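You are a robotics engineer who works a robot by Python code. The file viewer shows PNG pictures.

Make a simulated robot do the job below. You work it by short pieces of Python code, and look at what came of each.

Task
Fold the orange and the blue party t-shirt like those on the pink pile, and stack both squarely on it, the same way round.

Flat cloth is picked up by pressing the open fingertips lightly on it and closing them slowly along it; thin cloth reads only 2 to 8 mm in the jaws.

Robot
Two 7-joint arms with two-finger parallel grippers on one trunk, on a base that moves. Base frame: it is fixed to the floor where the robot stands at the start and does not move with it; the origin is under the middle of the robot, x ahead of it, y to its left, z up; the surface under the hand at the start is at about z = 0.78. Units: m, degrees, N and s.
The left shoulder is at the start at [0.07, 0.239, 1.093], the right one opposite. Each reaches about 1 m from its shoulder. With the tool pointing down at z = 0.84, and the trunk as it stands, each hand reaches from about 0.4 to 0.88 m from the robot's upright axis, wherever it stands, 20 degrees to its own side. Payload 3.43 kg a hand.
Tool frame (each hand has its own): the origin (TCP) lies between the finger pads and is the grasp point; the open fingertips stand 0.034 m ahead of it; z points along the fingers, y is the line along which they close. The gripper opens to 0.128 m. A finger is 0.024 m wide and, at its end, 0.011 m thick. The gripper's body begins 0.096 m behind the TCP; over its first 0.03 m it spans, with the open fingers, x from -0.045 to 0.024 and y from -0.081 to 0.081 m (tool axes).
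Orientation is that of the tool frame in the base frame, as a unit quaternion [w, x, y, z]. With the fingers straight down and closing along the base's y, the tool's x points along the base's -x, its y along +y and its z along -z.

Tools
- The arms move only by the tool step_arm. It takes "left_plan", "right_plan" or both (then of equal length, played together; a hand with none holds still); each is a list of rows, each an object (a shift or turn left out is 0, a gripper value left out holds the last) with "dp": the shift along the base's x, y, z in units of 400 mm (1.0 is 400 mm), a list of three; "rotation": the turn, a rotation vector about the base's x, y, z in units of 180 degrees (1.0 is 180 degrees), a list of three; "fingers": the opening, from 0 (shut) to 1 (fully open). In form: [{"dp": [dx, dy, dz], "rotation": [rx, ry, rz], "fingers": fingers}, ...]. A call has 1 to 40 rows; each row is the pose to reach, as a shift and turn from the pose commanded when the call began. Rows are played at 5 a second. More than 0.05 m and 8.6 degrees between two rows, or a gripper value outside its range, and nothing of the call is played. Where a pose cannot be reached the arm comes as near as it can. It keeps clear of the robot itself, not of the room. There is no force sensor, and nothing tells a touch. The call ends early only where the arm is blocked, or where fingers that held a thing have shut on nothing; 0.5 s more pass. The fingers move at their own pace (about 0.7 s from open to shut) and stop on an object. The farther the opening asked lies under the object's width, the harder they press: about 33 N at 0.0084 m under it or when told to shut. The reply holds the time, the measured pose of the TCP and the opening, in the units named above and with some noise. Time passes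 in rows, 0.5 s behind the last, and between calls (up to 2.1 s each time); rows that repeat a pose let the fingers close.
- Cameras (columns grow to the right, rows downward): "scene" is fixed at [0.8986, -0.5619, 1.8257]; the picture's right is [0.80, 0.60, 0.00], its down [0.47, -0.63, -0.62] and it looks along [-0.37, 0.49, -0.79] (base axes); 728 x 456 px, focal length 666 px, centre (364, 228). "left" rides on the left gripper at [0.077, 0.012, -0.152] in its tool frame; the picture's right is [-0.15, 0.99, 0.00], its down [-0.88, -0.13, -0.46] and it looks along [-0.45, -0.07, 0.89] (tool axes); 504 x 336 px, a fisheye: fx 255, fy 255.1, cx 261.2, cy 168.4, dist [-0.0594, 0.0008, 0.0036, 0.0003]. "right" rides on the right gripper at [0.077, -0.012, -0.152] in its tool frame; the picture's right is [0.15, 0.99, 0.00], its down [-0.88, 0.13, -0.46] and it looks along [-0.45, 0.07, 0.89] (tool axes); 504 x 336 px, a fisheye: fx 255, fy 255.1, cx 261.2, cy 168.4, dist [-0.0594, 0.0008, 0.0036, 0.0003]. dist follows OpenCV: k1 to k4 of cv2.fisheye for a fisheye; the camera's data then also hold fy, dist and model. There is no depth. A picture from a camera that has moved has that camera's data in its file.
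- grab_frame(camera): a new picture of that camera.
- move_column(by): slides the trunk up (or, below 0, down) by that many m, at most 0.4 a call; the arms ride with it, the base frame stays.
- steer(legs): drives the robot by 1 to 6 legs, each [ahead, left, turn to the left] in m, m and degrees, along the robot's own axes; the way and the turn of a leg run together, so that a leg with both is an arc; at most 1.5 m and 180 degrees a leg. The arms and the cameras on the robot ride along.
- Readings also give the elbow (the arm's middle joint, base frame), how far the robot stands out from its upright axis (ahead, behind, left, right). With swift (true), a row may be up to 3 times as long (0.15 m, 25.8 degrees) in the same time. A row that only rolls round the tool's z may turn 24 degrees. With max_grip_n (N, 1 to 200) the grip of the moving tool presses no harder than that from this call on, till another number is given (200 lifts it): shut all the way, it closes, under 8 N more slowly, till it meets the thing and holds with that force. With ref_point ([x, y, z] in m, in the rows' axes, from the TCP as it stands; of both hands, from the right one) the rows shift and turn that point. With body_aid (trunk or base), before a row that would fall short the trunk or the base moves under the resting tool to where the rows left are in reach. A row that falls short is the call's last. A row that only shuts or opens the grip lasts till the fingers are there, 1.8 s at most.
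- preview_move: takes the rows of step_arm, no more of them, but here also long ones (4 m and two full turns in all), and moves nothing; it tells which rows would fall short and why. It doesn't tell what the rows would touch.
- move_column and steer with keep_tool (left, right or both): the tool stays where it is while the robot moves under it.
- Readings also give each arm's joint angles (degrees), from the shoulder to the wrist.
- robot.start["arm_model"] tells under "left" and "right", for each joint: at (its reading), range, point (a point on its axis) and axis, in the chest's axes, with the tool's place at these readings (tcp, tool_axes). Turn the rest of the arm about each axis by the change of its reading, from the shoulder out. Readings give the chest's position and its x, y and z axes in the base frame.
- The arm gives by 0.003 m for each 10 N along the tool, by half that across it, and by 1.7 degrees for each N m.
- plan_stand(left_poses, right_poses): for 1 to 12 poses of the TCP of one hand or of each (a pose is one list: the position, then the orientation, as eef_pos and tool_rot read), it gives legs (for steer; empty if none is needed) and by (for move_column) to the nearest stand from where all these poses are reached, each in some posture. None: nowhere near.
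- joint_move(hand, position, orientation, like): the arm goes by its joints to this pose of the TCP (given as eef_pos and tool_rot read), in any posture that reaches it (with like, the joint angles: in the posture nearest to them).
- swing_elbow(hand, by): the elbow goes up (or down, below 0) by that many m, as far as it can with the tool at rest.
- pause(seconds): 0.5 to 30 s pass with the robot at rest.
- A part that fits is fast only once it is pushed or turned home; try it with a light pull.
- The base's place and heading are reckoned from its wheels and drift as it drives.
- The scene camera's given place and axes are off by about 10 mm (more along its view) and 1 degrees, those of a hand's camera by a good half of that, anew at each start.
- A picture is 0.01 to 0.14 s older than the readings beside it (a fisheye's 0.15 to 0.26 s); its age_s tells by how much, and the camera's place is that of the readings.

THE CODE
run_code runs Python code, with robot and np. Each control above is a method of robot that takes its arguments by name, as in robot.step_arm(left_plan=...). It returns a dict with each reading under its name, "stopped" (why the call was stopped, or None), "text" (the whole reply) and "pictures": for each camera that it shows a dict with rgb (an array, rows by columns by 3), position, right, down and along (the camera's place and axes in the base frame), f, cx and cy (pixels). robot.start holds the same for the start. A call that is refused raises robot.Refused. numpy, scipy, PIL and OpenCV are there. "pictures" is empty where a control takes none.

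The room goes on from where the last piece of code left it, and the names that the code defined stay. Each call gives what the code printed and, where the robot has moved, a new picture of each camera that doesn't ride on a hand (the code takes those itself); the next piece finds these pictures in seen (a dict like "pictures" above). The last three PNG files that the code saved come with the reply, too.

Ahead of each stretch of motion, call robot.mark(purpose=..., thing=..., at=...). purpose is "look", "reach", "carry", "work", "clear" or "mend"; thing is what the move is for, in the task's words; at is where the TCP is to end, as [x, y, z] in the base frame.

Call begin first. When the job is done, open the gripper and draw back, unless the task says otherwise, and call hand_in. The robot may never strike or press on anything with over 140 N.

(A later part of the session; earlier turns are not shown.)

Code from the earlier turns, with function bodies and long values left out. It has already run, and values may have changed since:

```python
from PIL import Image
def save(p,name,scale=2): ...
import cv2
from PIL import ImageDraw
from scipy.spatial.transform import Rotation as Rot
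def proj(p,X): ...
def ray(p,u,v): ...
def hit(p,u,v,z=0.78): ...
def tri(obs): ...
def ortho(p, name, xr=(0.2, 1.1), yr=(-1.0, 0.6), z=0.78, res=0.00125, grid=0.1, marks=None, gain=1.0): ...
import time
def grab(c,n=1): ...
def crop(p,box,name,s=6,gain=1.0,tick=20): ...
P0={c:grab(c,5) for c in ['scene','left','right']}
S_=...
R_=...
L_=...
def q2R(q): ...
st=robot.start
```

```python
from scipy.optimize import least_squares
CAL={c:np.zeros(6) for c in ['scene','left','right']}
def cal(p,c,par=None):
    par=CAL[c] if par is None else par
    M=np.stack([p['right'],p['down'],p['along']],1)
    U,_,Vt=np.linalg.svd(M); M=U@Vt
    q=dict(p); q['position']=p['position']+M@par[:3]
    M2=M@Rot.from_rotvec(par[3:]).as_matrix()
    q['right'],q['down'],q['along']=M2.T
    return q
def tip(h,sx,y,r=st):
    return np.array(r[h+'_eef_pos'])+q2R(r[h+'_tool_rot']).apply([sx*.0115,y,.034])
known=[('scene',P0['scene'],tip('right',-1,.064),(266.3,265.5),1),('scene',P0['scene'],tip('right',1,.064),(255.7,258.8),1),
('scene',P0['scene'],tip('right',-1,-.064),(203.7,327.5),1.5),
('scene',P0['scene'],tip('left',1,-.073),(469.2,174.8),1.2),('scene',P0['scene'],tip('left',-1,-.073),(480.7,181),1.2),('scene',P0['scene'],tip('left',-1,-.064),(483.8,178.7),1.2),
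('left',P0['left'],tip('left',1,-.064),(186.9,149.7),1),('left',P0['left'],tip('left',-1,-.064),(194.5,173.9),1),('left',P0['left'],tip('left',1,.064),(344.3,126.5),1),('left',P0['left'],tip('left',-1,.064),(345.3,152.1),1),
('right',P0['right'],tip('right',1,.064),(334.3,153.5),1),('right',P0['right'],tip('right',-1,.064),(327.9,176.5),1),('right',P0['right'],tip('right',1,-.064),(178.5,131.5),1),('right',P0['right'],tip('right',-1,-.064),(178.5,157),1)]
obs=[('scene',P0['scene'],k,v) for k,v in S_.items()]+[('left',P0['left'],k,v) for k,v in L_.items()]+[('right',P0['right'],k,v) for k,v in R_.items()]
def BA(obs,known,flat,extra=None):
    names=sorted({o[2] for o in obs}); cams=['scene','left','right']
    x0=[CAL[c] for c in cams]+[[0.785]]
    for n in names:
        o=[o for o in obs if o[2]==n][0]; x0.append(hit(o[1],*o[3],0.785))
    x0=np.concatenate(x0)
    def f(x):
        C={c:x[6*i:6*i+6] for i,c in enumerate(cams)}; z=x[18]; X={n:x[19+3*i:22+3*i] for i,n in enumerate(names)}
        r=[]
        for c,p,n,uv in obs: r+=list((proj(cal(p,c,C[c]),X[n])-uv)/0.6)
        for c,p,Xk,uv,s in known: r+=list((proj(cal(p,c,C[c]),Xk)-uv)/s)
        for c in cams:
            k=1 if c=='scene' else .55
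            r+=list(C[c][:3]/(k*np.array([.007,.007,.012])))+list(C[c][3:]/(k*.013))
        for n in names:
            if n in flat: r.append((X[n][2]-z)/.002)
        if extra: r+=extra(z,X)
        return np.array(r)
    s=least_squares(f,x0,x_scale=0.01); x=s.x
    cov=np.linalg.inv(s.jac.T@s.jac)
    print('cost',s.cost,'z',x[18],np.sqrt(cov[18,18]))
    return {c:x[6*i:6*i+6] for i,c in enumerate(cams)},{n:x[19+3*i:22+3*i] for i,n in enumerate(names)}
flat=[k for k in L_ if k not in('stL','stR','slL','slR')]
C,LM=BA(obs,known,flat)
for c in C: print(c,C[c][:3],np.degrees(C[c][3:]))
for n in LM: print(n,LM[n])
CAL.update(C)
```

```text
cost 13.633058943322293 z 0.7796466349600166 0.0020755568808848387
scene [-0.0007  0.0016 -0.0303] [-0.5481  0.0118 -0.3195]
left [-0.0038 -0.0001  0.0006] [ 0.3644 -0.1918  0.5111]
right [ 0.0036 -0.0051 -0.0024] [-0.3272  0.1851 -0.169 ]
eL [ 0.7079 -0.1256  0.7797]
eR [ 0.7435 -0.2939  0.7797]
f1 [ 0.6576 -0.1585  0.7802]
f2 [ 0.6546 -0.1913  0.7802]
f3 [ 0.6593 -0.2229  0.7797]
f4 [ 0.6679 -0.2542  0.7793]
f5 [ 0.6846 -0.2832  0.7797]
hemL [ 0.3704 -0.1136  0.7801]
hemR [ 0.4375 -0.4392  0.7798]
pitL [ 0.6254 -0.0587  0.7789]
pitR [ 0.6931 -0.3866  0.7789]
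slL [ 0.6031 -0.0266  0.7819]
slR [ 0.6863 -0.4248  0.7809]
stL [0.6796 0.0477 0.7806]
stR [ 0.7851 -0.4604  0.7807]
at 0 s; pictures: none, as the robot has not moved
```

```python
TA=np.radians(11.6); U=np.array([np.cos(TA),np.sin(TA),0]); V=np.array([-np.sin(TA),np.cos(TA),0]); Z=np.array([0,0,1.])
def W(u,v,z=0.78): return u*U+v*V+z*Z
def T(X): X=np.asarray(X); return np.array([X@U,X@V,X[2]])
def orth(p,name,ur=(0.2,1.0),vr=(-1.15,0.45),z=0.78,res=0.00125,grid=0.1,marks=None,gain=1.0,lines=None):
    us=np.arange(ur[1],ur[0],-res); vs=np.arange(vr[1],vr[0],-res)
    A,B=np.meshgrid(us,vs,indexing='ij')
    uv=proj(p,A[...,None]*U+B[...,None]*V+z*Z).astype(np.float32)
    im=cv2.remap(p['rgb'],uv[...,0],uv[...,1],cv2.INTER_CUBIC)
    if gain!=1: im=np.clip(im*float(gain),0,255).astype(np.uint8)
    I=Image.fromarray(im); D=ImageDraw.Draw(I,'RGBA')
    if grid:
        for x in np.arange(np.ceil(ur[0]/grid)*grid,ur[1],grid):
            r=(ur[1]-x)/res; D.line([(0,r),(I.width,r)],fill=(0,255,255,60)); D.text((2,r),'%.2f'%x,fill=(255,255,0,255),stroke_width=1,stroke_fill=(0,0,0,255))
        for y in np.arange(np.ceil(vr[0]/grid)*grid,vr[1],grid):
            c=(vr[1]-y)/res; D.line([(c,0),(c,I.height)],fill=(0,255,255,60)); D.text((c+2,2),'%.2f'%y,fill=(255,255,0,255),stroke_width=1,stroke_fill=(0,0,0,255))
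    px=lambda m:((vr[1]-m[1])/res,(ur[1]-m[0])/res)
    for m in (marks or []):
        c,r=px(m); D.ellipse([c-3,r-3,c+3,r+3],outline=(0,255,0,255))
    for l in (lines or []): D.line([px(m) for m in l],fill=(0,255,0,200))
    if name: I.save(name)
    return im
def G(c,n=3): return cal(grab(c,n),c)
Q0={c:cal(P0[c],c) for c in P0}
for n in LM: print(n,T(LM[n]))
# pile: matching points
for n,a,b in [('yellow tip',(44.3,164.5),(2,168.2)),('string end',(54.5,183),(8,178.5)),('far shoulder',(78,208.7),(23,192.5)),('near bottom corner low',(57.5,109),(1.5,128))]:
    X,e=tri([(Q0['right'],*a),(Q0['left'],*b)]); print(n,T(X),e)
for zz in (0.78,0.80,0.81):
    print(zz,[T(hit(Q0['right'],*a,zz))[:2].round(3).tolist() for a in [(52,112),(33.5,158),(78,209),(103,171),(58.2,132),(43.8,163.6),(57.5,109),(107,169)]])
orth(Q0['right'],'a.png',ur=(0.25,0.75),vr=(-1.1,-0.6),z=0.805,res=0.0005,grid=0.05,gain=1.5)
orth(Q0['left'],'b.png')
orth(Q0['scene'],'c.png')
```

```text
eL [ 0.6682 -0.2654  0.7797]
eR [ 0.6693 -0.4374  0.7797]
f1 [ 0.6123 -0.2875  0.7802]
f2 [ 0.6028 -0.319   0.7802]
f3 [ 0.601  -0.3509  0.7797]
f4 [ 0.6032 -0.3833  0.7793]
f5 [ 0.6137 -0.4151  0.7797]
hemL [ 0.34   -0.1857  0.7801]
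hemR [ 0.3403 -0.5183  0.7798]
pitL [ 0.6008 -0.1832  0.7789]
pitR [ 0.6012 -0.5181  0.7789]
slL [ 0.5854 -0.1473  0.7819]
slR [ 0.5868 -0.5542  0.7809]
stL [ 0.6754 -0.0899  0.7806]
stR [ 0.6765 -0.6088  0.7807]
yellow tip [ 0.4541 -0.8982  0.8131] [array([-0.1,  0.1]), array([ 0. , -0.1])]
string end [ 0.5029 -0.8717  0.8208] [array([-0.1,  0.2]), array([ 0.1, -0.2])]
far shoulder [ 0.5823 -0.8265  0.8117] [array([ 0. , -0.1]), array([-0.,  0.])]
near bottom corner low [ 0.3355 -0.8213  0.7772] [array([-0.2,  0.3]), array([ 0.1, -0.2])]
0.78 [[0.338, -0.842], [0.444, -0.991], [0.607, -0.866], [0.498, -0.718], [0.389, -0.835], [0.465, -0.945], [0.335, -0.817], [0.494, -0.704]]
0.8 [[0.335, -0.819], [0.437, -0.961], [0.592, -0.841], [0.488, -0.701], [0.384, -0.813], [0.457, -0.917], [0.333, -0.795], [0.484, -0.687]]
0.81 [[0.334, -0.807], [0.434, -0.946], [0.585, -0.829], [0.483, -0.692], [0.382, -0.801], [0.453, -0.903], [0.332, -0.785], [0.479, -0.679]]
at 0 s; pictures: a.png, b.png, c.png
```

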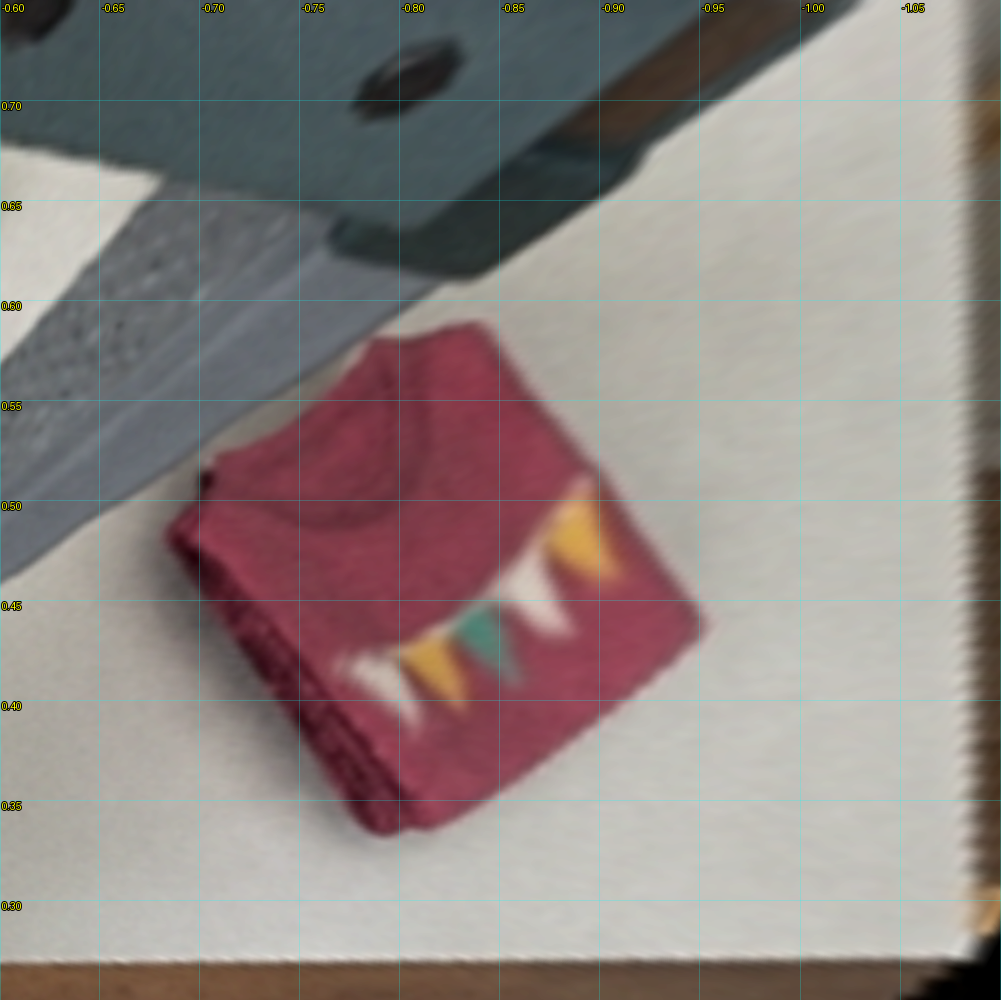

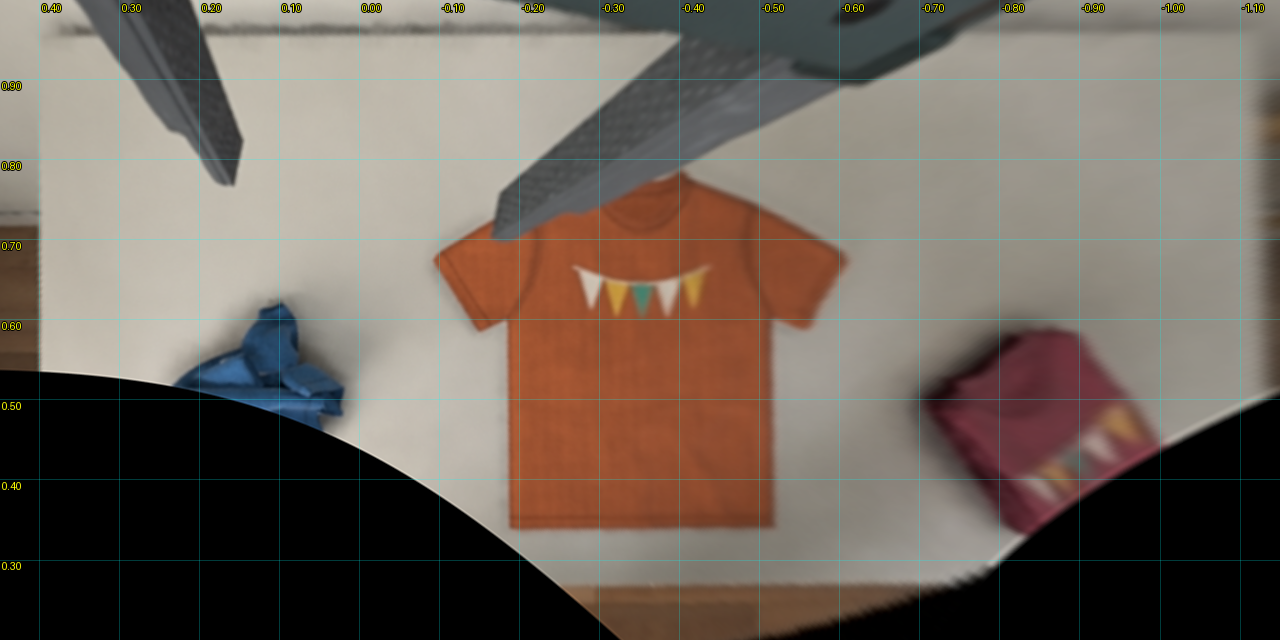

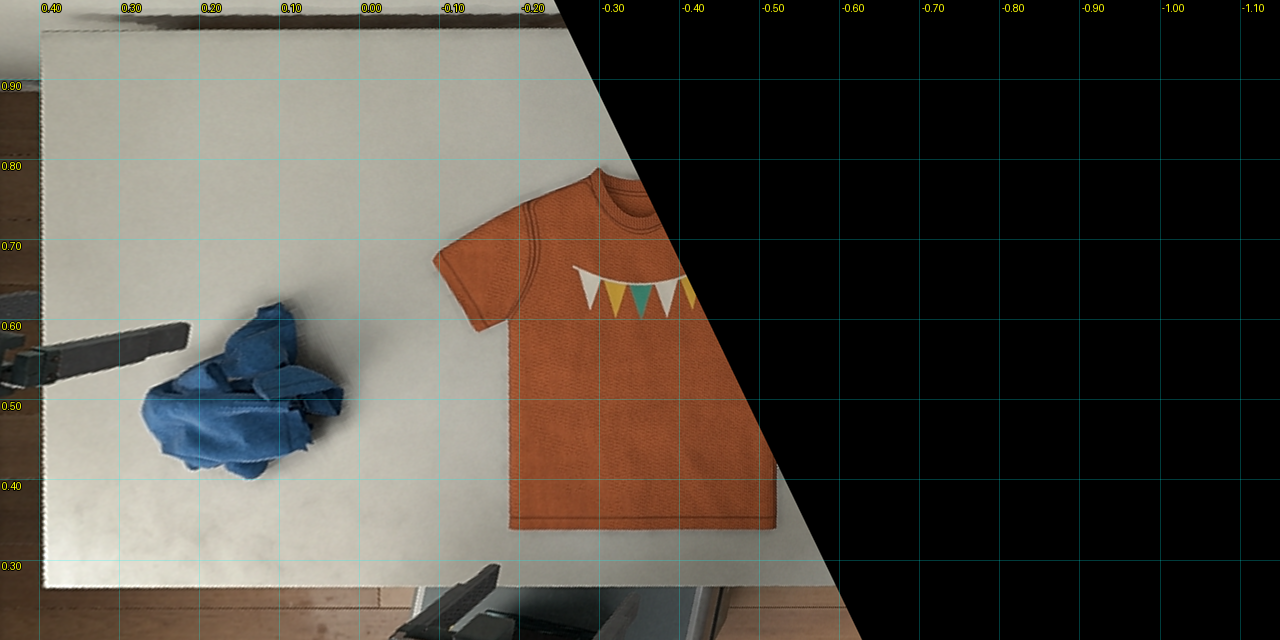

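```python
AM=st['arm_model']
def rod(a,t):
    K=np.array([[0,-a[2],a[1]],[a[2],0,-a[0]],[-a[1],a[0],0]]); return np.eye(3)+np.sin(t)*K+(1-np.cos(t))*K@K
MD={}
for h in AM:
    m=AM[h]; ax=np.array(m['axis']); ax/=np.linalg.norm(ax,axis=1)[:,None]
    MD[h]=dict(q0=np.radians(m['at']),rg=np.radians(m['range']),pt=np.array(m['point']),ax=ax,tcp=np.array(m['tcp']),R=Rot.from_matrix(np.array(m['tool_axes']).T).as_matrix())
def fk(h,q):
    m=MD[h]; R=np.eye(3); t=np.zeros(3); pts=[];axs=[]
    for i in range(7):
        pts.append(R@m['pt'][i]+t); axs.append(R@m['ax'][i])
        Ri=rod(m['ax'][i],q[i]-m['q0'][i]); t=t+R@(m['pt'][i]-Ri@m['pt'][i]); R=R@Ri
    return R@m['tcp']+t,R@m['R'],np.array(pts),np.array(axs)
def ik(h,p,R,q=None,it=60):
    m=MD[h]; q=m['q0'].copy() if q is None else q.copy()
    for k in range(it):
        pp,RR,pts,axs=fk(h,q)
        e=np.r_[p-pp,0.3*Rot.from_matrix(R@RR.T).as_rotvec()]
        if np.linalg.norm(e)<3e-4: break
        J=np.r_[np.cross(axs,pp-pts).T,0.3*axs.T]
        w=np.ones(7)
        for _ in range(3):
            Jw=J*w; dq=w*(Jw.T@np.linalg.solve(Jw@Jw.T+1e-4*np.eye(6),e))
            bad=((q<=m['rg'][:,0]+.035)&(dq<0))|((q>=m['rg'][:,1]-.035)&(dq>0))
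            if not bad.any(): break
            w[bad]=0
        dq*=min(1,0.25/max(abs(dq).max(),1e-9))
        q=np.clip(q+dq,m['rg'][:,0]+.03,m['rg'][:,1]-.03)
    return q,np.linalg.norm(e)
def Rdown(psi,lean=0,ld=0):
    # psi: heading of tool x (camera side), deg; lean: the gripper's body leans by that many deg toward heading ld
    c,s=np.cos(np.radians(psi)),np.sin(np.radians(psi))
    x=np.array([c,s,0]);z=np.array([0,0,-1.]);R=np.stack([x,np.cross(z,x),z],1)
    d=np.array([np.cos(np.radians(ld)),np.sin(np.radians(ld)),0])
    return rod(np.cross(Z,d),np.radians(lean))@R
for cz in (1.093,1.2,1.3):
  for z in (0.81,1.05,1.3):
    for y in (0.16,0.0,-0.1):
        s=''
        for x in np.arange(0.25,1.0,0.05):
            q,e=ik('left',np.array([x,y,z-cz]),Rdown(180+30)); s+='o' if e<1e-3 else '.'
        print(cz,z,y,s)
print(robot.preview_move(left_plan=[{'dp':[-0.2,0,-0.3]}])['text'])
```

```text
1.093 0.81 0.16 ...ooooooooo...
1.093 0.81 0.0 .oooooooooo....
1.093 0.81 -0.1 ooooooooooo....
1.093 1.05 0.16 ..oooooooooo...
1.093 1.05 0.0 ooooooooooo....
1.093 1.05 -0.1 oooooooooo.....
1.093 1.3 0.16 ooooooooo......
1.093 1.3 0.0 oooooooo.......
1.093 1.3 -0.1 ooooooo........
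1.2 0.81 0.16 ..oooooooooo...
1.2 0.81 0.0 ooooooooooo....
1.2 0.81 -0.1 oooooooooo.....
1.2 1.05 0.16 ...ooooooooo...
1.2 1.05 0.0 .oooooooooo....
1.2 1.05 -0.1 oooooooooo.....
1.2 1.3 0.16 ooooooooooo....
1.2 1.3 0.0 oooooooooo.....
1.2 1.3 -0.1 ooooooooo......
1.3 0.81 0.16 ooooooooooo....
1.3 0.81 0.0 ooooooooooo....
1.3 0.81 -0.1 oooooooooo.....
1.3 1.05 0.16 ...ooooooooo...
1.3 1.05 0.0 .oooooooooo....
1.3 1.05 -0.1 ooooooooooo....
1.3 1.3 0.16 .oooooooooo....
1.3 1.3 0.0 ooooooooooo....
1.3 1.3 -0.1 oooooooooo.....
every row is in reach
at 0 s; pictures: scene
```

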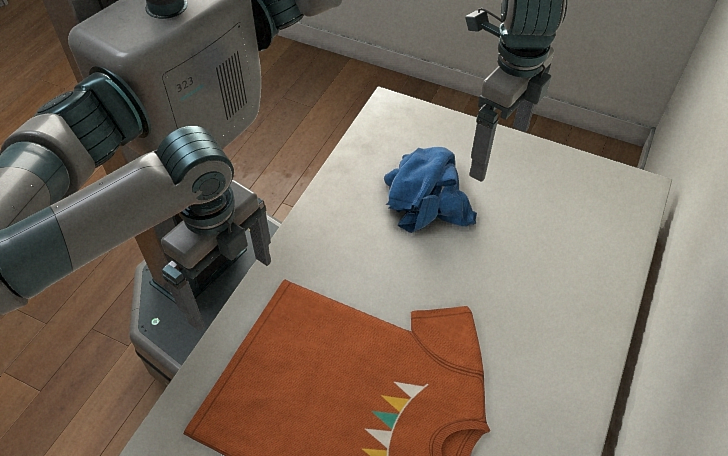

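```python
def segd(p1,q1,p2,q2):
    s=np.linspace(0,1,15)[:,None]; A=p1+(q1-p1)*s; B=p2+(q2-p2)*s
    return np.linalg.norm(A[:,None]-B[None],axis=2).min()
def caps(h,q):
    p,R,pts,_=fk(h,q); x,y,z=R.T
    return [(pts[1],pts[3],.06),(pts[3],pts[5],.055),(pts[5],p-.125*z,.045),(p-.11*z-.01*x-.06*y,p-.11*z-.01*x+.06*y,.035),(p-.16*z+.08*x,p-.16*z+.08*x,.028),(p-.1*z,p+.02*z,.02)]
def clear(ql,qr):
    a=caps('left',ql);b=caps('right',qr)
    d=min(segd(i[0],i[1],j[0],j[1])-i[2]-j[2] for i in a for j in b)
    dc=1
    for c in a[1:]+b[1:]:
        pts=c[0]+(c[1]-c[0])*np.linspace(0,1,10)[:,None]
        e=np.maximum(np.maximum(np.array([-.1,-.16,-.2])-pts,pts-np.array([.14,.16,.1])),0)
        dc=min(dc,np.linalg.norm(e,axis=1).min()-c[2])
    return d,dc
def dirv(deg): return np.array([np.cos(np.radians(deg)),np.sin(np.radians(deg)),0])
def slerp(R0,R1,s): return Rot.from_rotvec(Rot.from_matrix(R1@R0.T).as_rotvec()*s).as_matrix()@R0
def check(keys,chest,head=0,q=None,verbose=True):
    Rb=rod(Z,np.radians(head)); q=q or {h:MD[h]['q0'].copy() for h in MD}; worst=0
    for name,L,R_ in keys:
        es=[]
        for h,(p,R) in (('left',L),('right',R_)):
            pt=Rb.T@(p-chest); Rt=Rb.T@R; p0,R0,_,_=fk(h,q[h])
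            for s in np.linspace(0,1,7)[1:]: q[h],e=ik(h,p0+(pt-p0)*s,slerp(R0,Rt,s),q[h],it=25)
            es.append(e)
        d=clear(q['left'],q['right']); worst=max(worst,*es)
        if verbose: print('%-10s'%name,np.round(es,3),np.round(d,3),np.degrees(q['left']).round().astype(int),np.degrees(q['right']).round().astype(int))
    return worst
def keyset(Hc,th):
    a=dirv(th);b=dirv(th+90);z=lambda v:Z*(v-Hc[2])
    K=[('hem',(W(.355,-.205,.812),Rdown(-78.4)),(W(.355,-.5,.812),Rdown(101.6)))]
    c=Hc-.38*a
    K.append(('top',(c+.148*b+z(1.25),Rdown(th-90)),(c-.148*b+z(1.25),Rdown(th+90))))
    K.append(('laid',(Hc-.02*a+.148*b+z(.82),Rdown(th-90,10,th)),(Hc-.02*a-.148*b+z(.82),Rdown(th+90,10,th))))
    for s in (1,-1):
        K.append(('side%d'%s,(Hc-.02*a+s*.15*b+z(.812),Rdown(th)),(Hc-.31*a+s*.22*b+z(.812),Rdown(th))))
        K.append(('  end',(Hc-.02*a+s*.02*b+z(.82),Rdown(th,30,th-90*s)),(Hc-.31*a-s*.04*b+z(.82),Rdown(th,30,th-90*s))))
    K.append(('half',(Hc-.015*a+.062*b+z(.812),Rdown(th+90)),(Hc-.015*a-.062*b+z(.812),Rdown(th-90))))
    K.append(('  end',(Hc-.42*a+.062*b+z(.83),Rdown(th+90,20,th+180)),(Hc-.42*a-.062*b+z(.83),Rdown(th-90,20,th+180))))
    return K
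for cz in (1.2,1.28):
  for ru,rv in((0.06,-0.17),(0.04,-0.22)):
    print(cz,ru,rv); check(keyset(W(.75,-.19),11.6+20),W(ru,rv,cz))
```

```text
1.2 0.06 -0.17
hem        [0. 0.] [0.079 0.088] [  92    6 -124  137 -115   66   58] [  85   57 -118  141 -118   73  -12]
top        [0. 0.] [0.08  0.067] [135  23 -81 127 -41  84  47] [130  44 -93 116 -53  99 -48]
laid       [0. 0.] [0.08  0.281] [  87   40 -108   94  -83   71   -7] [  81  -10 -109   21  -77   86  -91]
side1      [0. 0.] [0.143 0.106] [  88   40 -112  101  -96   68   94] [  89  -13 -115  115 -102   67   99]
  end      [0. 0.] [0.138 0.26 ] [  86    5 -116   57  -82   96   83] [  88   37 -118  115  -77   44   34]
side-1     [0. 0.] [0.143 0.293] [  82   -3 -106   41  -83   74   76] [  99   39 -129  112  -96   57   41]
  end      [0. 0.] [0.138 0.138] [  82   34 -105   94 -101   41   95] [  94   -9 -125  117 -100   87   96]
half       [0. 0.] [0.014 0.293] [  53   24  -53   89 -125  106  170] [  84   -3 -108   52  -84   72  114]
  end      [0.174 0.046] [0.098 0.088] [  12   11  -51  134 -162  113  170] [  80   43 -117  142 -137   70  168]
1.2 0.04 -0.22
hem        [0. 0.] [0.079 0.096] [  90   16 -125  141 -118   69   53] [  84   47 -116  140 -117   74   -4]
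top        [0. 0.] [0.08  0.075] [134  31 -81 131 -41  88  43] [126  37 -89 113 -54  99 -42]
laid       [0.    0.024] [0.078 0.252] [  84   45 -105   91  -84   74  -14] [  79  -20 -107    4  -79   88  -97]
side1      [0.   0.35] [0.089 0.212] [  86   46 -108   99  -96   70   86] [ 62 -21 -92   4 -72  94  -9]
  end      [0.    0.231] [-0.047  0.232] [  85   10 -113   59  -87   97   80] [  70  -21 -145    4  -19  102  -16]
side-1     [0.    0.246] [-0.08   0.239] [  82    3 -102   45  -87   75   74] [  73  -21 -145    4  -53   98   -6]
  end      [0.    0.324] [0.014 0.227] [ 77  40 -98  92 -98  44  84] [  69  -21 -145    4  -52   98    3]
half       [0.    0.054] [0.075 0.248] [  61   33  -66   88 -114   95  170] [ 77 -21 -97   4 -82  80  83]
  end      [0.157 0.389] [0.106 0.075] [  10   17  -47  140 -162  113  170] [  69  -21 -145    4  -40   94   82]
1.28 0.06 -0.17
hem        [0. 0.] [0.079 0.104] [  79    8 -126  130 -124   70   53] [  73   54 -118  133 -128   69  -13]
top        [0. 0.] [0.08  0.047] [122  20 -78 137 -53  83  59] [121  47 -93 124 -61  94 -43]
laid       [0.    0.016] [0.077 0.269] [  75   39 -103   88  -90   69  -10] [  74  -10 -107   18  -82   81  -92]
side1      [0. 0.] [0.143 0.109] [  74   40 -103   95 -105   69   91] [  73  -10 -115  108 -114   76   93]
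  end      [0. 0.] [0.138 0.285] [  75    2 -108   47  -94   96   79] [  75   36 -113  108  -85   45   31]
side-1     [0. 0.] [0.143 0.269] [ 72  -8 -98  26 -93  72  68] [  86   39 -123  105 -104   57   40]
  end      [0. 0.] [0.137 0.146] [  68   33  -96   87 -107   42   89] [  78   -5 -123  110 -113   95   93]
half       [0. 0.] [0.014 0.273] [  52   26  -63   83 -124   93  170] [ 72  -5 -96  42 -99  74 108]
  end      [0.151 0.   ] [0.072 0.098] [  12   10  -53  126 -162  113  170] [  62   45 -112  142 -155   77  166]
1.28 0.04 -0.22
hem        [0. 0.] [0.079 0.114] [  78   18 -127  134 -128   71   48] [  73   46 -117  132 -126   71   -6]
top        [0. 0.] [0.08  0.057] [120  29 -76 140 -51  87  55] [119  39 -91 121 -62  93 -38]
laid       [0.    0.042] [0.08  0.244] [ 72  43 -98  85 -91  72 -17] [  73  -20 -106    4  -82   82  -97]
side1      [0.    0.318] [0.095 0.186] [  70   44  -97   93 -106   71   83] [ 53 -21 -79   4 -89  83 -11]
  end      [0.    0.192] [0.031 0.247] [  74    8 -104   49 -100   97   76] [  59  -12    1    4 -158   98  -29]
side-1     [0.    0.187] [0.041 0.268] [ 72  -1 -93  33 -98  74  68] [  64   -6  -21    4 -162   90  -24]
  end      [0.    0.293] [0.002 0.201] [  64   37  -87   85 -104   46   79] [  58  -21  -88    4 -117   89    8]
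half       [0.    0.001] [0.014 0.235] [  62   33  -80   82 -112   81  170] [  69  -21  -81   13 -111   75   94]
  end      [0.133 0.   ] [0.075 0.102] [  10   16  -50  131 -162  113  170] [  50   38  -96  139 -152   87  159]
at 0 s; pictures: none, as the robot has not moved
```

```python
from scipy.interpolate import CubicSpline, PchipInterpolator
CMD={}; LAST={}
def pose(r,h): return np.array(r[h+'_eef_pos']),q2R(r[h+'_tool_rot']).as_matrix()
def sync(r,hands=('left','right')):
    for h in hands:
        p,R=pose(r,h); CMD[h]=[p,R,CMD[h][2] if h in CMD else 0.128]
def show(r):
    global LAST; LAST=r
    print('t',r['clock'],'stopped',r['stopped'],'base',r['robot x, y, heading'],'chest z',r['chest position'][2])
    for h in ('left','right'):
        p,R=pose(r,h)
        print(' ',h,'uvz',T(p),'err',(T(p)-T(CMD[h][0])).round(4),'%.1fdeg'%np.degrees(Rot.from_matrix(R@CMD[h][1].T).magnitude()),'grip',r[h+'_grip_width'],r[h+'_joint angles'])
sync(st)
def rows_of(h,path):
    p0,R0,_=CMD[h]
    return [{'dp':((p-p0)/.4).tolist(),'rotation':(Rot.from_matrix(R@R0.T).as_rotvec()/np.pi).tolist(),'fingers':float(np.clip(f/.128,0,1))} for p,R,f in path]
def play(paths,resync=False,**kw):
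    n=max(len(v) for v in paths.values()); paths={h:list(v)+[v[-1]]*(n-len(v)) for h,v in paths.items()}
    nc=-(-n//40); m=-(-n//nc)
    for i in range(0,n,m):
        r=robot.step_arm(**{h+'_plan':rows_of(h,v[i:i+m]) for h,v in paths.items()},**kw)
        for h,v in paths.items(): CMD[h]=list(v[i:i+m][-1])
        if r['stopped']: print(r['text']); break
    show(r)
    if resync or r['stopped']: sync(r,paths.keys())
    return r
def prev(paths,**kw):
    n=max(len(v) for v in paths.values()); idx=np.unique(np.linspace(0,n-1,min(n,40)).round().astype(int))
    print(n,'rows:',robot.preview_move(**{h+'_plan':rows_of(h,[v[min(i,len(v)-1)] for i in idx]) for h,v in paths.items()},**kw)['text'])
def route(wps,step=0.04,ang=7.5,ease=2.5,start=None):
    # wps: {hand:[(p,R,f),...]} equal length; smooth path through them from the commanded pose
    start=start or CMD
    H=list(wps); Wp={h:[tuple(start[h])]+list(wps[h]) for h in H}; n=len(Wp[H[0]])
    d=[max(max(np.linalg.norm(Wp[h][i+1][0]-Wp[h][i][0])/step,np.degrees(Rot.from_matrix(Wp[h][i+1][1]@Wp[h][i][1].T).magnitude())/ang,.3) for h in H) for i in range(n-1)]
    t=np.r_[0,np.cumsum(d)]; tt=np.linspace(0,t[-1],600); dense={}
    for h in H:
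        pp=PchipInterpolator(t,np.array([w[0] for w in Wp[h]]))
        ff=lambda s,h=h:np.interp(s,t,[w[2] for w in Wp[h]])
        def RR(s,h=h):
            i=min(np.searchsorted(t,s,side='right')-1,n-2); return slerp(Wp[h][i][1],Wp[h][i+1][1],(s-t[i])/(t[i+1]-t[i]))
        dense[h]=(pp,RR,ff)
    cost=np.zeros(599)
    for h in H:
        pp,RR,ff=dense[h]; Rs=Rot.from_matrix(np.array([RR(s) for s in tt]))
        cost=np.maximum(cost,np.maximum(np.linalg.norm(np.diff(pp(tt),axis=0),axis=1)/step,np.degrees((Rs[1:]*Rs[:-1].inv()).magnitude())/ang))
    S=np.r_[0,np.cumsum(cost+1e-9)]; N=int(np.ceil(S[-1]+ease))
    v=np.minimum(1,np.minimum(np.arange(1,N+1),np.arange(N,0,-1))/(ease+1)); s=np.cumsum(v)/v.sum()*S[-1]
    ts=np.interp(s,S,tt)
    return {h:[(dense[h][0](x),dense[h][1](x),float(dense[h][2](x))) for x in ts] for h in H}
TD=11.6
robot.mark(purpose='reach',thing='orange t-shirt',at=W(.355,-.205,.9).tolist())
r=robot.move_column(by=0.13); sync(r)
r=robot.steer(legs=[[0.09,-0.125,0]]); sync(r); show(r); print(r['text'])
pa=route({'left':[(W(.358,-.205,.90),Rdown(TD-90),.045)],'right':[(W(.358,-.499,.90),Rdown(TD+90),.045)]})
prev(pa)
Q1={c:G(c) for c in ('left','right')}
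orth(Q1['right'],'a.png',marks=[T(LM[n]) for n in LM])
orth(Q1['left'],'b.png',marks=[T(LM[n]) for n in LM])
```

```text
t 4.2 stopped None base [0.086, -0.1243, 0.0] chest z 1.2233
  left uvz [ 0.7094 -0.1144  1.2328] err [0. 0. 0.] 0.0deg grip 0.1281 [120.0, 28.3, -99.9, 84.5, -64.3, 97.3, -124.4]
  right uvz [ 0.4369 -0.5041  1.179 ] err [0. 0. 0.] 0.0deg grip 0.1281 [120.6, 56.9, -93.4, 125.4, -63.4, 98.3, -110.1]
clock: 4.2
left_eef_pos: [0.7179, 0.0306, 1.2328]
left_tool_rot: [-0.002, 0.0, 1.0, 0.002]
left_grip_width: 0.1281
left_joint angles: [120.0, 28.3, -99.9, 84.5, -64.3, 97.3, -124.4]
left_elbow: [0.5, 0.29, 1.415]
right_eef_pos: [0.5293, -0.406, 1.179]
right_tool_rot: [-0.003, 0.001, 1.0, 0.002]
right_grip_width: 0.1281
right_joint angles: [120.6, 56.9, -93.4, 125.4, -63.4, 98.3, -110.1]
right_elbow: [0.382, -0.705, 1.355]
trunk travel left (down, up): [-0.704, 0.236]
robot x, y, heading: [0.086, -0.1243, 0.0]
stands out: [0.68, 0.3, 0.49, 0.65]
chest position: [0.0929, -0.1259, 1.2233]
chest axes: [[1.0, -0.0008, -0.0047], [0.0008, 1.0, 0.0017], [0.0047, -0.0017, 1.0]]
17 rows: every row is in reach
at 4 s; pictures: scene, a.png, b.png
```

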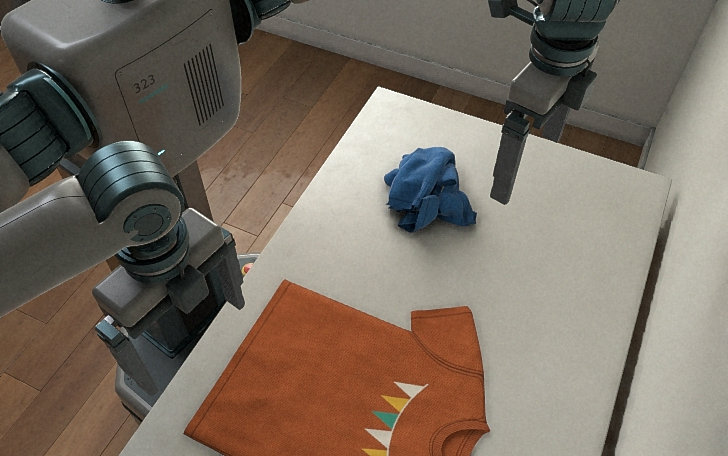

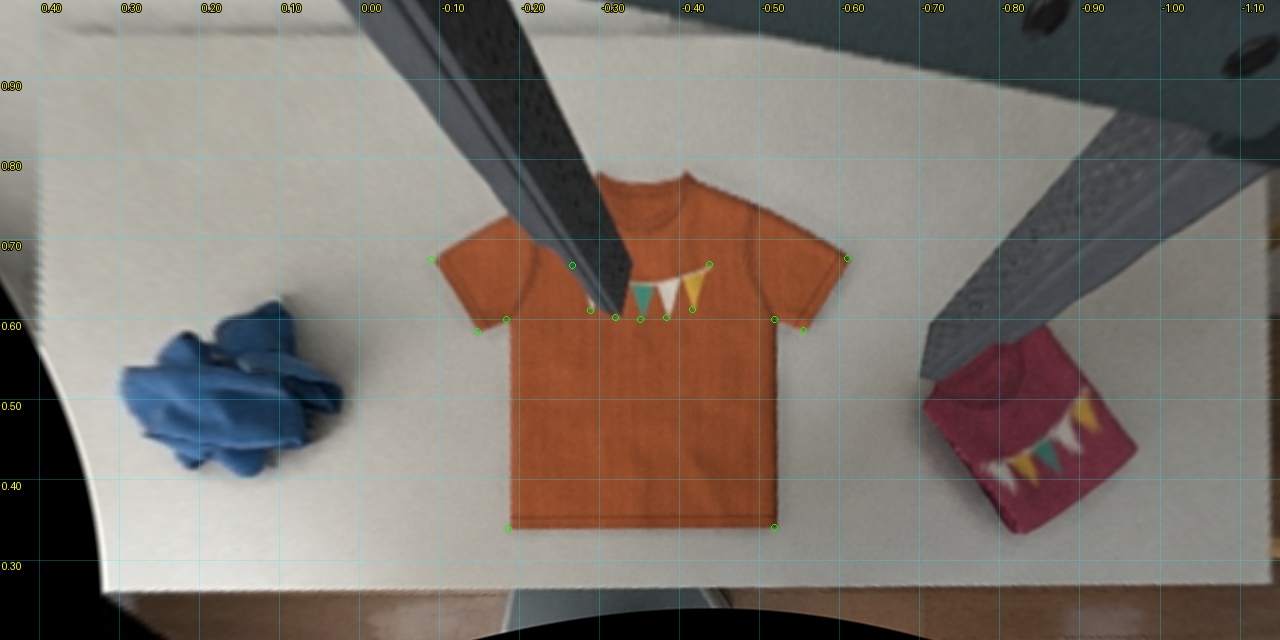

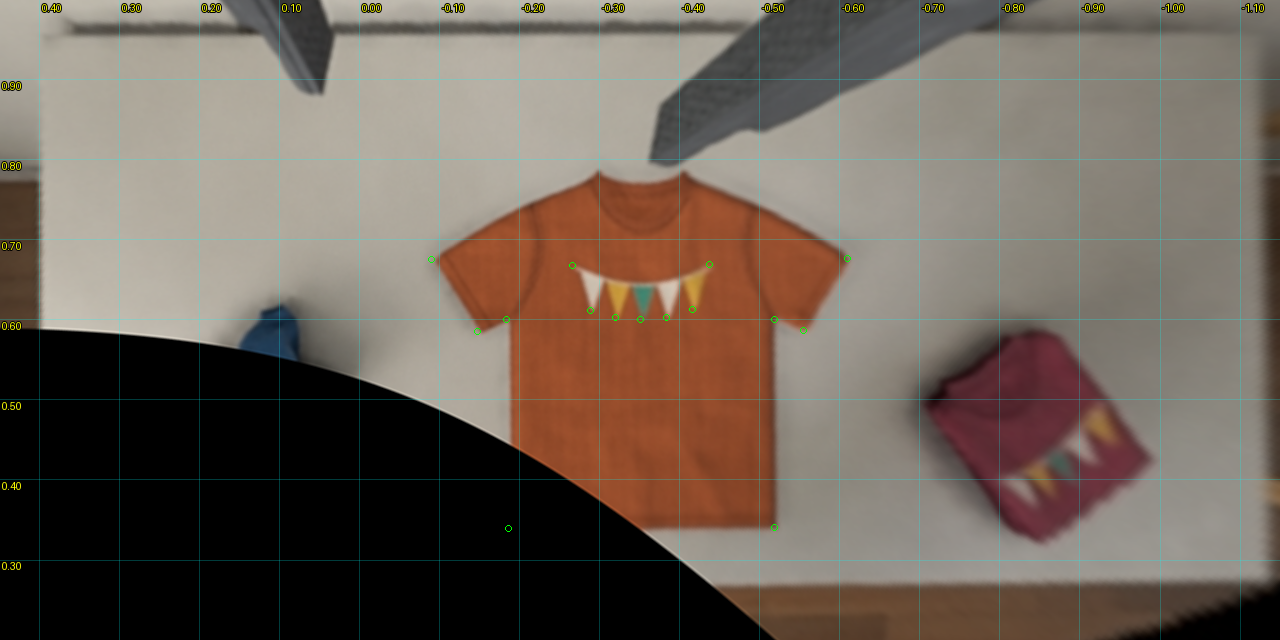

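```python
robot.mark(purpose='reach',thing='orange t-shirt, hem corners',at=W(.358,-.207,.85).tolist())
pa=route({'left':[(W(.358,-.207,.85),Rdown(TD-90),.04)],'right':[(W(.358,-.499,.85),Rdown(TD+90),.04)]})
r=play(pa)
Q2={c:G(c) for c in ('left','right')}
def both(Q,name='a.png',s=2,gain=1.2):
    im=np.concatenate([Q['left']['rgb'],Q['right']['rgb']],1); im=np.clip(im*float(gain),0,255).astype(np.uint8)
    Image.fromarray(im).resize((int(im.shape[1]*s),int(im.shape[0]*s)),Image.BICUBIC).save(name)
both(Q2,s=1.6)
a=orth(Q2['left'],'b.png',ur=(.25,.5),vr=(-.3,-.05),res=.0004,grid=.02,marks=[T(LM[n]) for n in LM])
a=orth(Q2['right'],'c.png',ur=(.25,.5),vr=(-.65,-.4),res=.0004,grid=.02,marks=[T(LM[n]) for n in LM])
```

```text
t 9.1 stopped None base [0.086, -0.1242, 0.0] chest z 1.2229
  left uvz [ 0.3563 -0.2047  0.8513] err [-0.0017  0.0023  0.0013] 0.3deg grip 0.039 [94.5, 1.5, -121.4, 135.5, -110.3, 65.4, 59.0]
  right uvz [ 0.357  -0.4968  0.8519] err [-0.001   0.0022  0.0019] 0.4deg grip 0.039 [86.2, 62.1, -115.3, 141.9, -114.1, 74.3, -18.1]
at 9 s; pictures: scene, a.png, b.png, c.png
```

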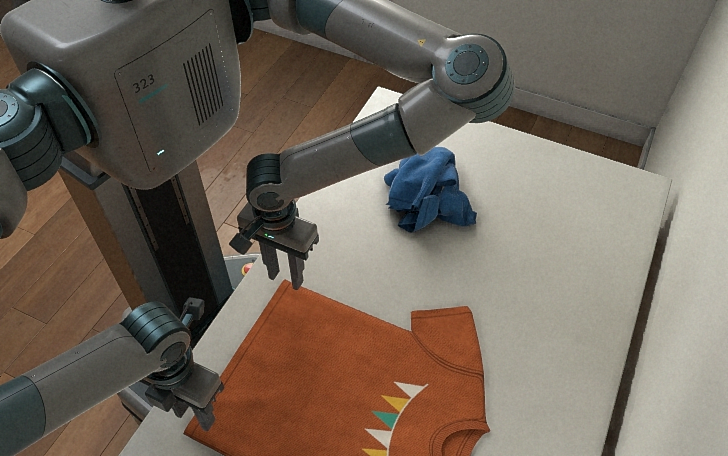

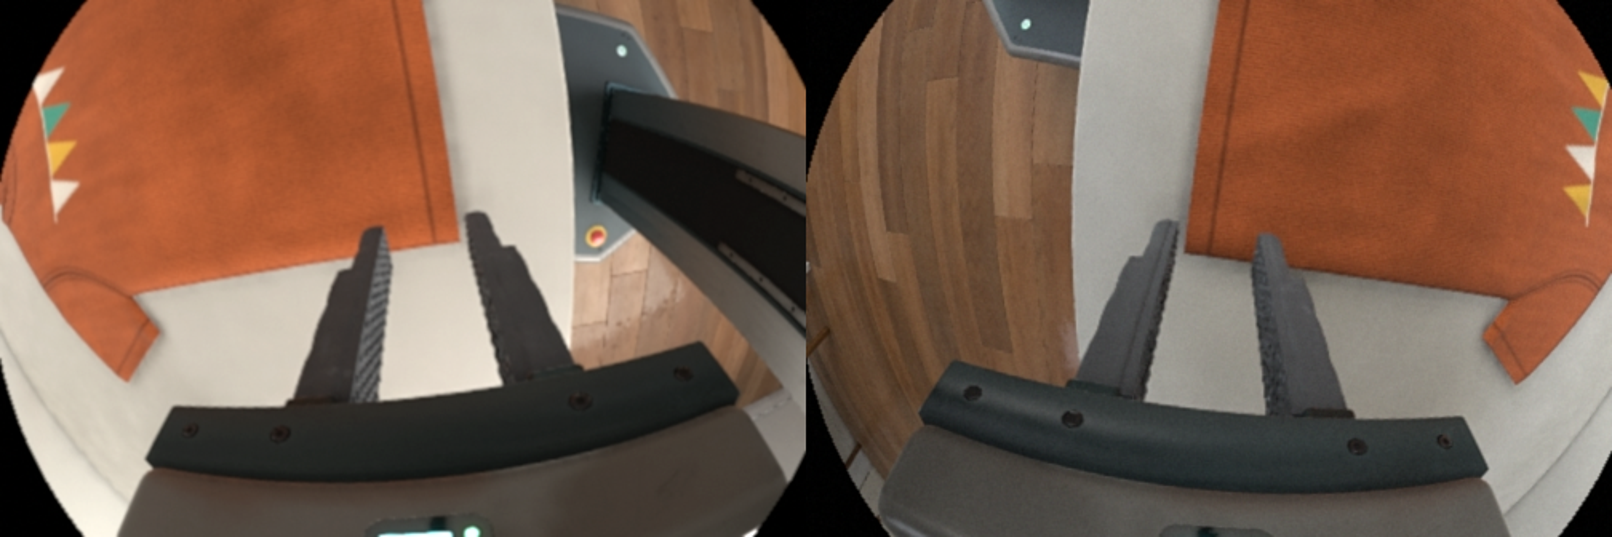

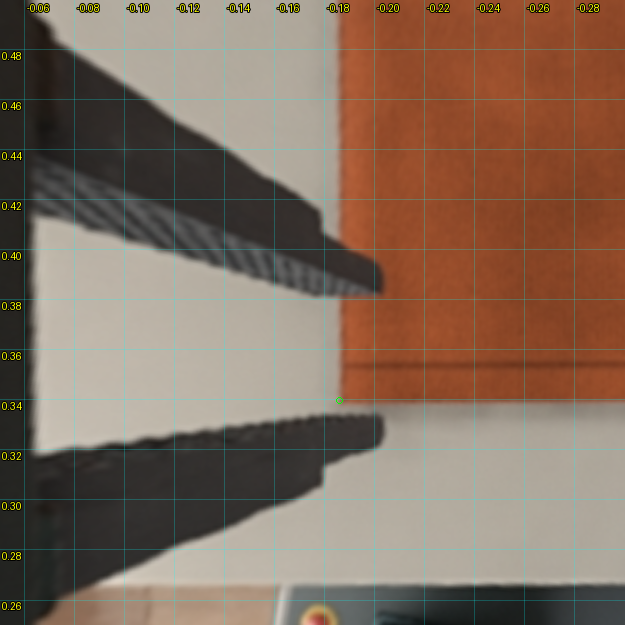

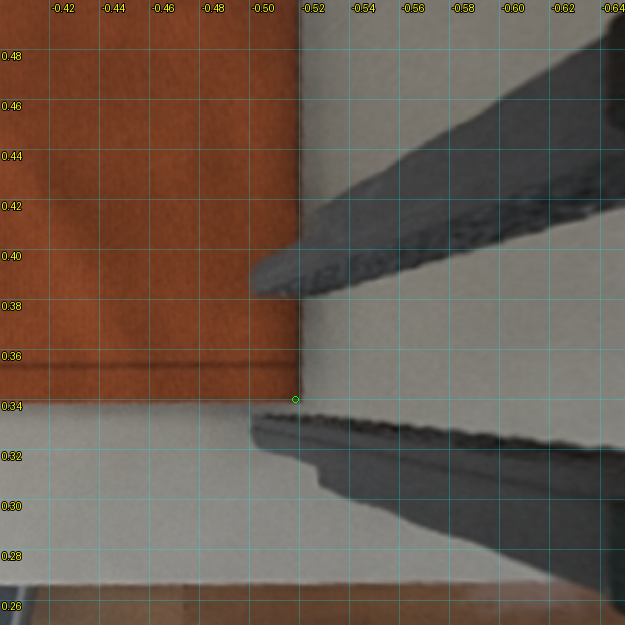

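```python
crop(Q2['left'],(10,30,130,250),'a.png',5,1.3,10)
crop(Q2['right'],(400,30,504,250),'b.png',5,1.3,10)
f=lambda x,y,o=0:((x-o)/1.6-.2,y/1.6-.2)
L2={'hemL':f(459,240),'f4':f(64,68),'f3':f(70,103),'f2':f(76,142),'f1':f(80,182),'pitL':f(133,294)}
R2={'hemR':f(1186,253,806.4),'f5':f(1564,187,806.4),'f4':f(1566,145,806.4),'f3':f(1571,107,806.4),'f2':f(1579,70,806.4),'pitR':f(1509,299,806.4)}
for h,D,D0 in(('left',L2,L_),('right',R2,R_)):
    for k in D:
        o=[(Q2[h],*D[k]),(Q0['left'],*L_[k])]+([(Q0['right'],*R_[k])] if k in R_ else [])
        X,e=tri(o); print(h,k,T(X),e)
print(robot.grab_frame(camera='scene')['text'])
```

```text
left hemL [ 0.3397 -0.1861  0.7798] [array([-0.4,  0.9]), array([-0.,  0.]), array([-0.4, -0.3])]
left f4 [ 0.6029 -0.3825  0.7809] [array([ 0.9, -0.9]), array([-0.1,  0.2]), array([0.5, 0.4])]
left f3 [ 0.6014 -0.3506  0.7807] [array([ 0.8, -0.5]), array([-0.1,  0.1]), array([0.3, 0.5])]
left f2 [ 0.603  -0.3185  0.7812] [array([ 0.4, -0.7]), array([-0. , -0.1]), array([0.3, 0.5])]
left f1 [ 0.6122 -0.2872  0.7807] [array([-0.1, -0.4]), array([ 0.1, -0.2]), array([0.1, 0.2])]
left pitL [ 0.6003 -0.1836  0.7765] [array([-0.3, -0.1]), array([ 0.1, -0.2])]
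right hemR [ 0.3402 -0.5195  0.7783] [array([ 0.1, -1.5]), array([-0.2,  0.6]), array([-0.2, -0.5])]
right f5 [ 0.6143 -0.4152  0.7805] [array([-0.7, -0.9]), array([-0.2,  0.2]), array([-0.1,  0.4])]
right f4 [ 0.603  -0.3834  0.7804] [array([-0.8, -0.7]), array([-0.2,  0.3]), array([0.1, 0.4])]
right f3 [ 0.6017 -0.3516  0.7795] [array([-0.5, -0.9]), array([-0.1,  0.2]), array([-0.2,  0.3])]
right f2 [ 0.6031 -0.3189  0.7814] [array([-0.8, -0.4]), array([-0.1,  0. ]), array([0.1, 0.6])]
right pitR [ 0.602  -0.52    0.7769] [array([ 0.4, -0.7]), array([ 0. , -0.1]), array([-0.5,  0. ])]
taken
at 9 s; pictures: a.png, b.png
```

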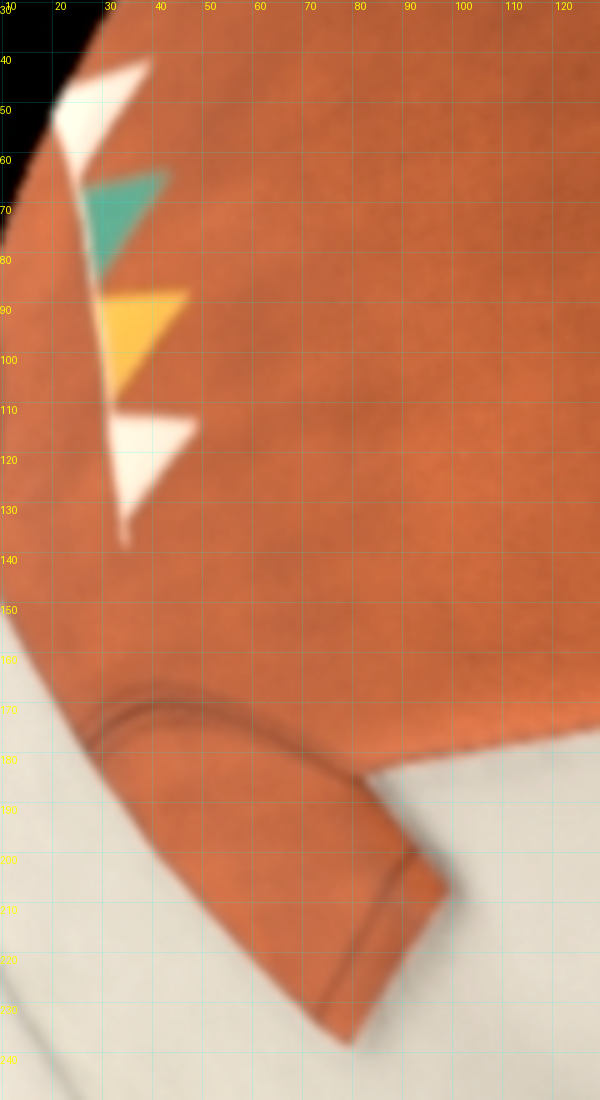

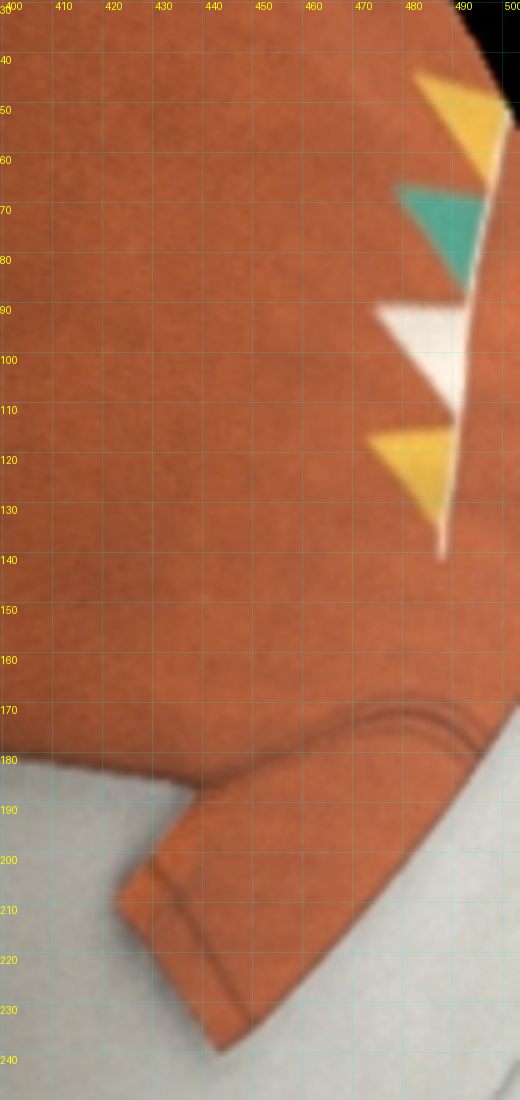

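```python
sync(r)
for h in CMD: CMD[h][2]=.04
def line(tg,step=0.03,ang=7.5,ease=1.5): return route({h:[v] for h,v in tg.items()},step,ang,ease)
r=play(line({'left':(W(.367,-.204,.811),Rdown(TD-90),.04),'right':(W(.367,-.503,.811),Rdown(TD+90),.04)},step=.015))
def now(n=4):
    rs=[robot.grab_frame(camera='scene') for _ in range(1)]
    return rs[0]
print(now().keys())
Q3={c:G(c,2) for c in ('left','right')}; both(Q3,s=1.6)
```

```text
t 10.7 stopped None base [0.0858, -0.1242, 0.0] chest z 1.2233
  left uvz [ 0.3649 -0.2034  0.8159] err [-0.0021  0.0006  0.0049] 0.2deg grip 0.039 [91.1, 2.2, -125.2, 131.9, -114.3, 63.7, 56.7]
  right uvz [ 0.365  -0.502   0.8158] err [-0.002   0.001   0.0048] 0.2deg grip 0.0393 [82.5, 60.8, -117.1, 137.2, -118.3, 70.9, -19.4]
dict_keys(['stopped', 'text', 'taken', 'pictures'])
at 11 s; pictures: scene, a.png
```

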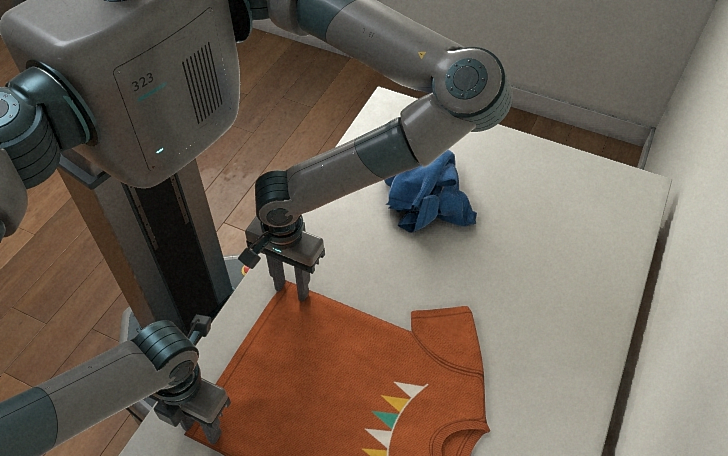

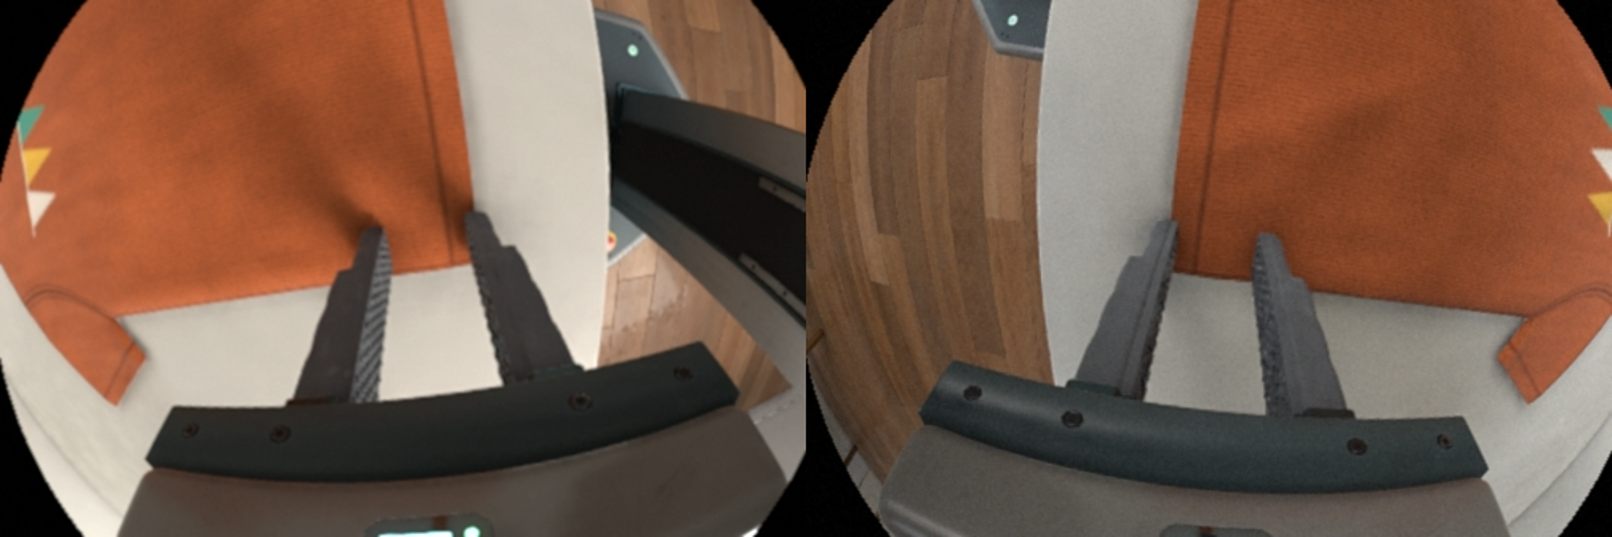

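```python
REL={}
for h in('left','right'):
    p,R=pose(st,h); c=P0[h]; M=np.stack([c['right'],c['down'],c['along']],1)
    REL[h]=(R.T@(c['position']-p),R.T@M); print(REL[h])
def tcp_now(h,n=3):
    ps=[];Rs=[]
    for i in range(n):
        c=robot.grab_frame(camera=h)['pictures'][h]; M=np.stack([c['right'],c['down'],c['along']],1)
        R=Rot.from_matrix(M@REL[h][1].T).as_matrix(); ps.append(c['position']-R@REL[h][0]); Rs.append(R)
    return np.mean(ps,0),Rs[-1],np.std(ps,0)
for h in('left','right'):
    p,R,s=tcp_now(h); print(h,T(p),s)
    print(' earlier',T(cal(Q2[h],h,np.zeros(6))['position']),T(Q3[h]['position']))
crop(Q3['left'],(200,110,330,200),'a.png',8,1.3,0)
crop(Q3['right'],(190,110,320,200),'b.png',8,1.3,0)
```

```text
(array([ 0.0774,  0.0116, -0.1525]), array([[-0.1476, -0.8799, -0.4517],
       [ 0.989 , -0.1308, -0.0681],
       [ 0.0008, -0.4568,  0.8895]]))
(array([ 0.078 , -0.0113, -0.1529]), array([[ 0.1453, -0.8805, -0.4514],
       [ 0.9894,  0.1289,  0.067 ],
       [-0.0008, -0.4564,  0.8899]]))
left [ 0.365  -0.2039  0.8159] [0. 0. 0.]
 earlier [ 0.3487 -0.2831  1.0031] [ 0.3579 -0.2815  0.9679]
right [ 0.3644 -0.502   0.8158] [0. 0. 0.]
 earlier [ 0.3489 -0.4132  1.0047] [ 0.3562 -0.418   0.9686]
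at 11 s; pictures: a.png, b.png
```

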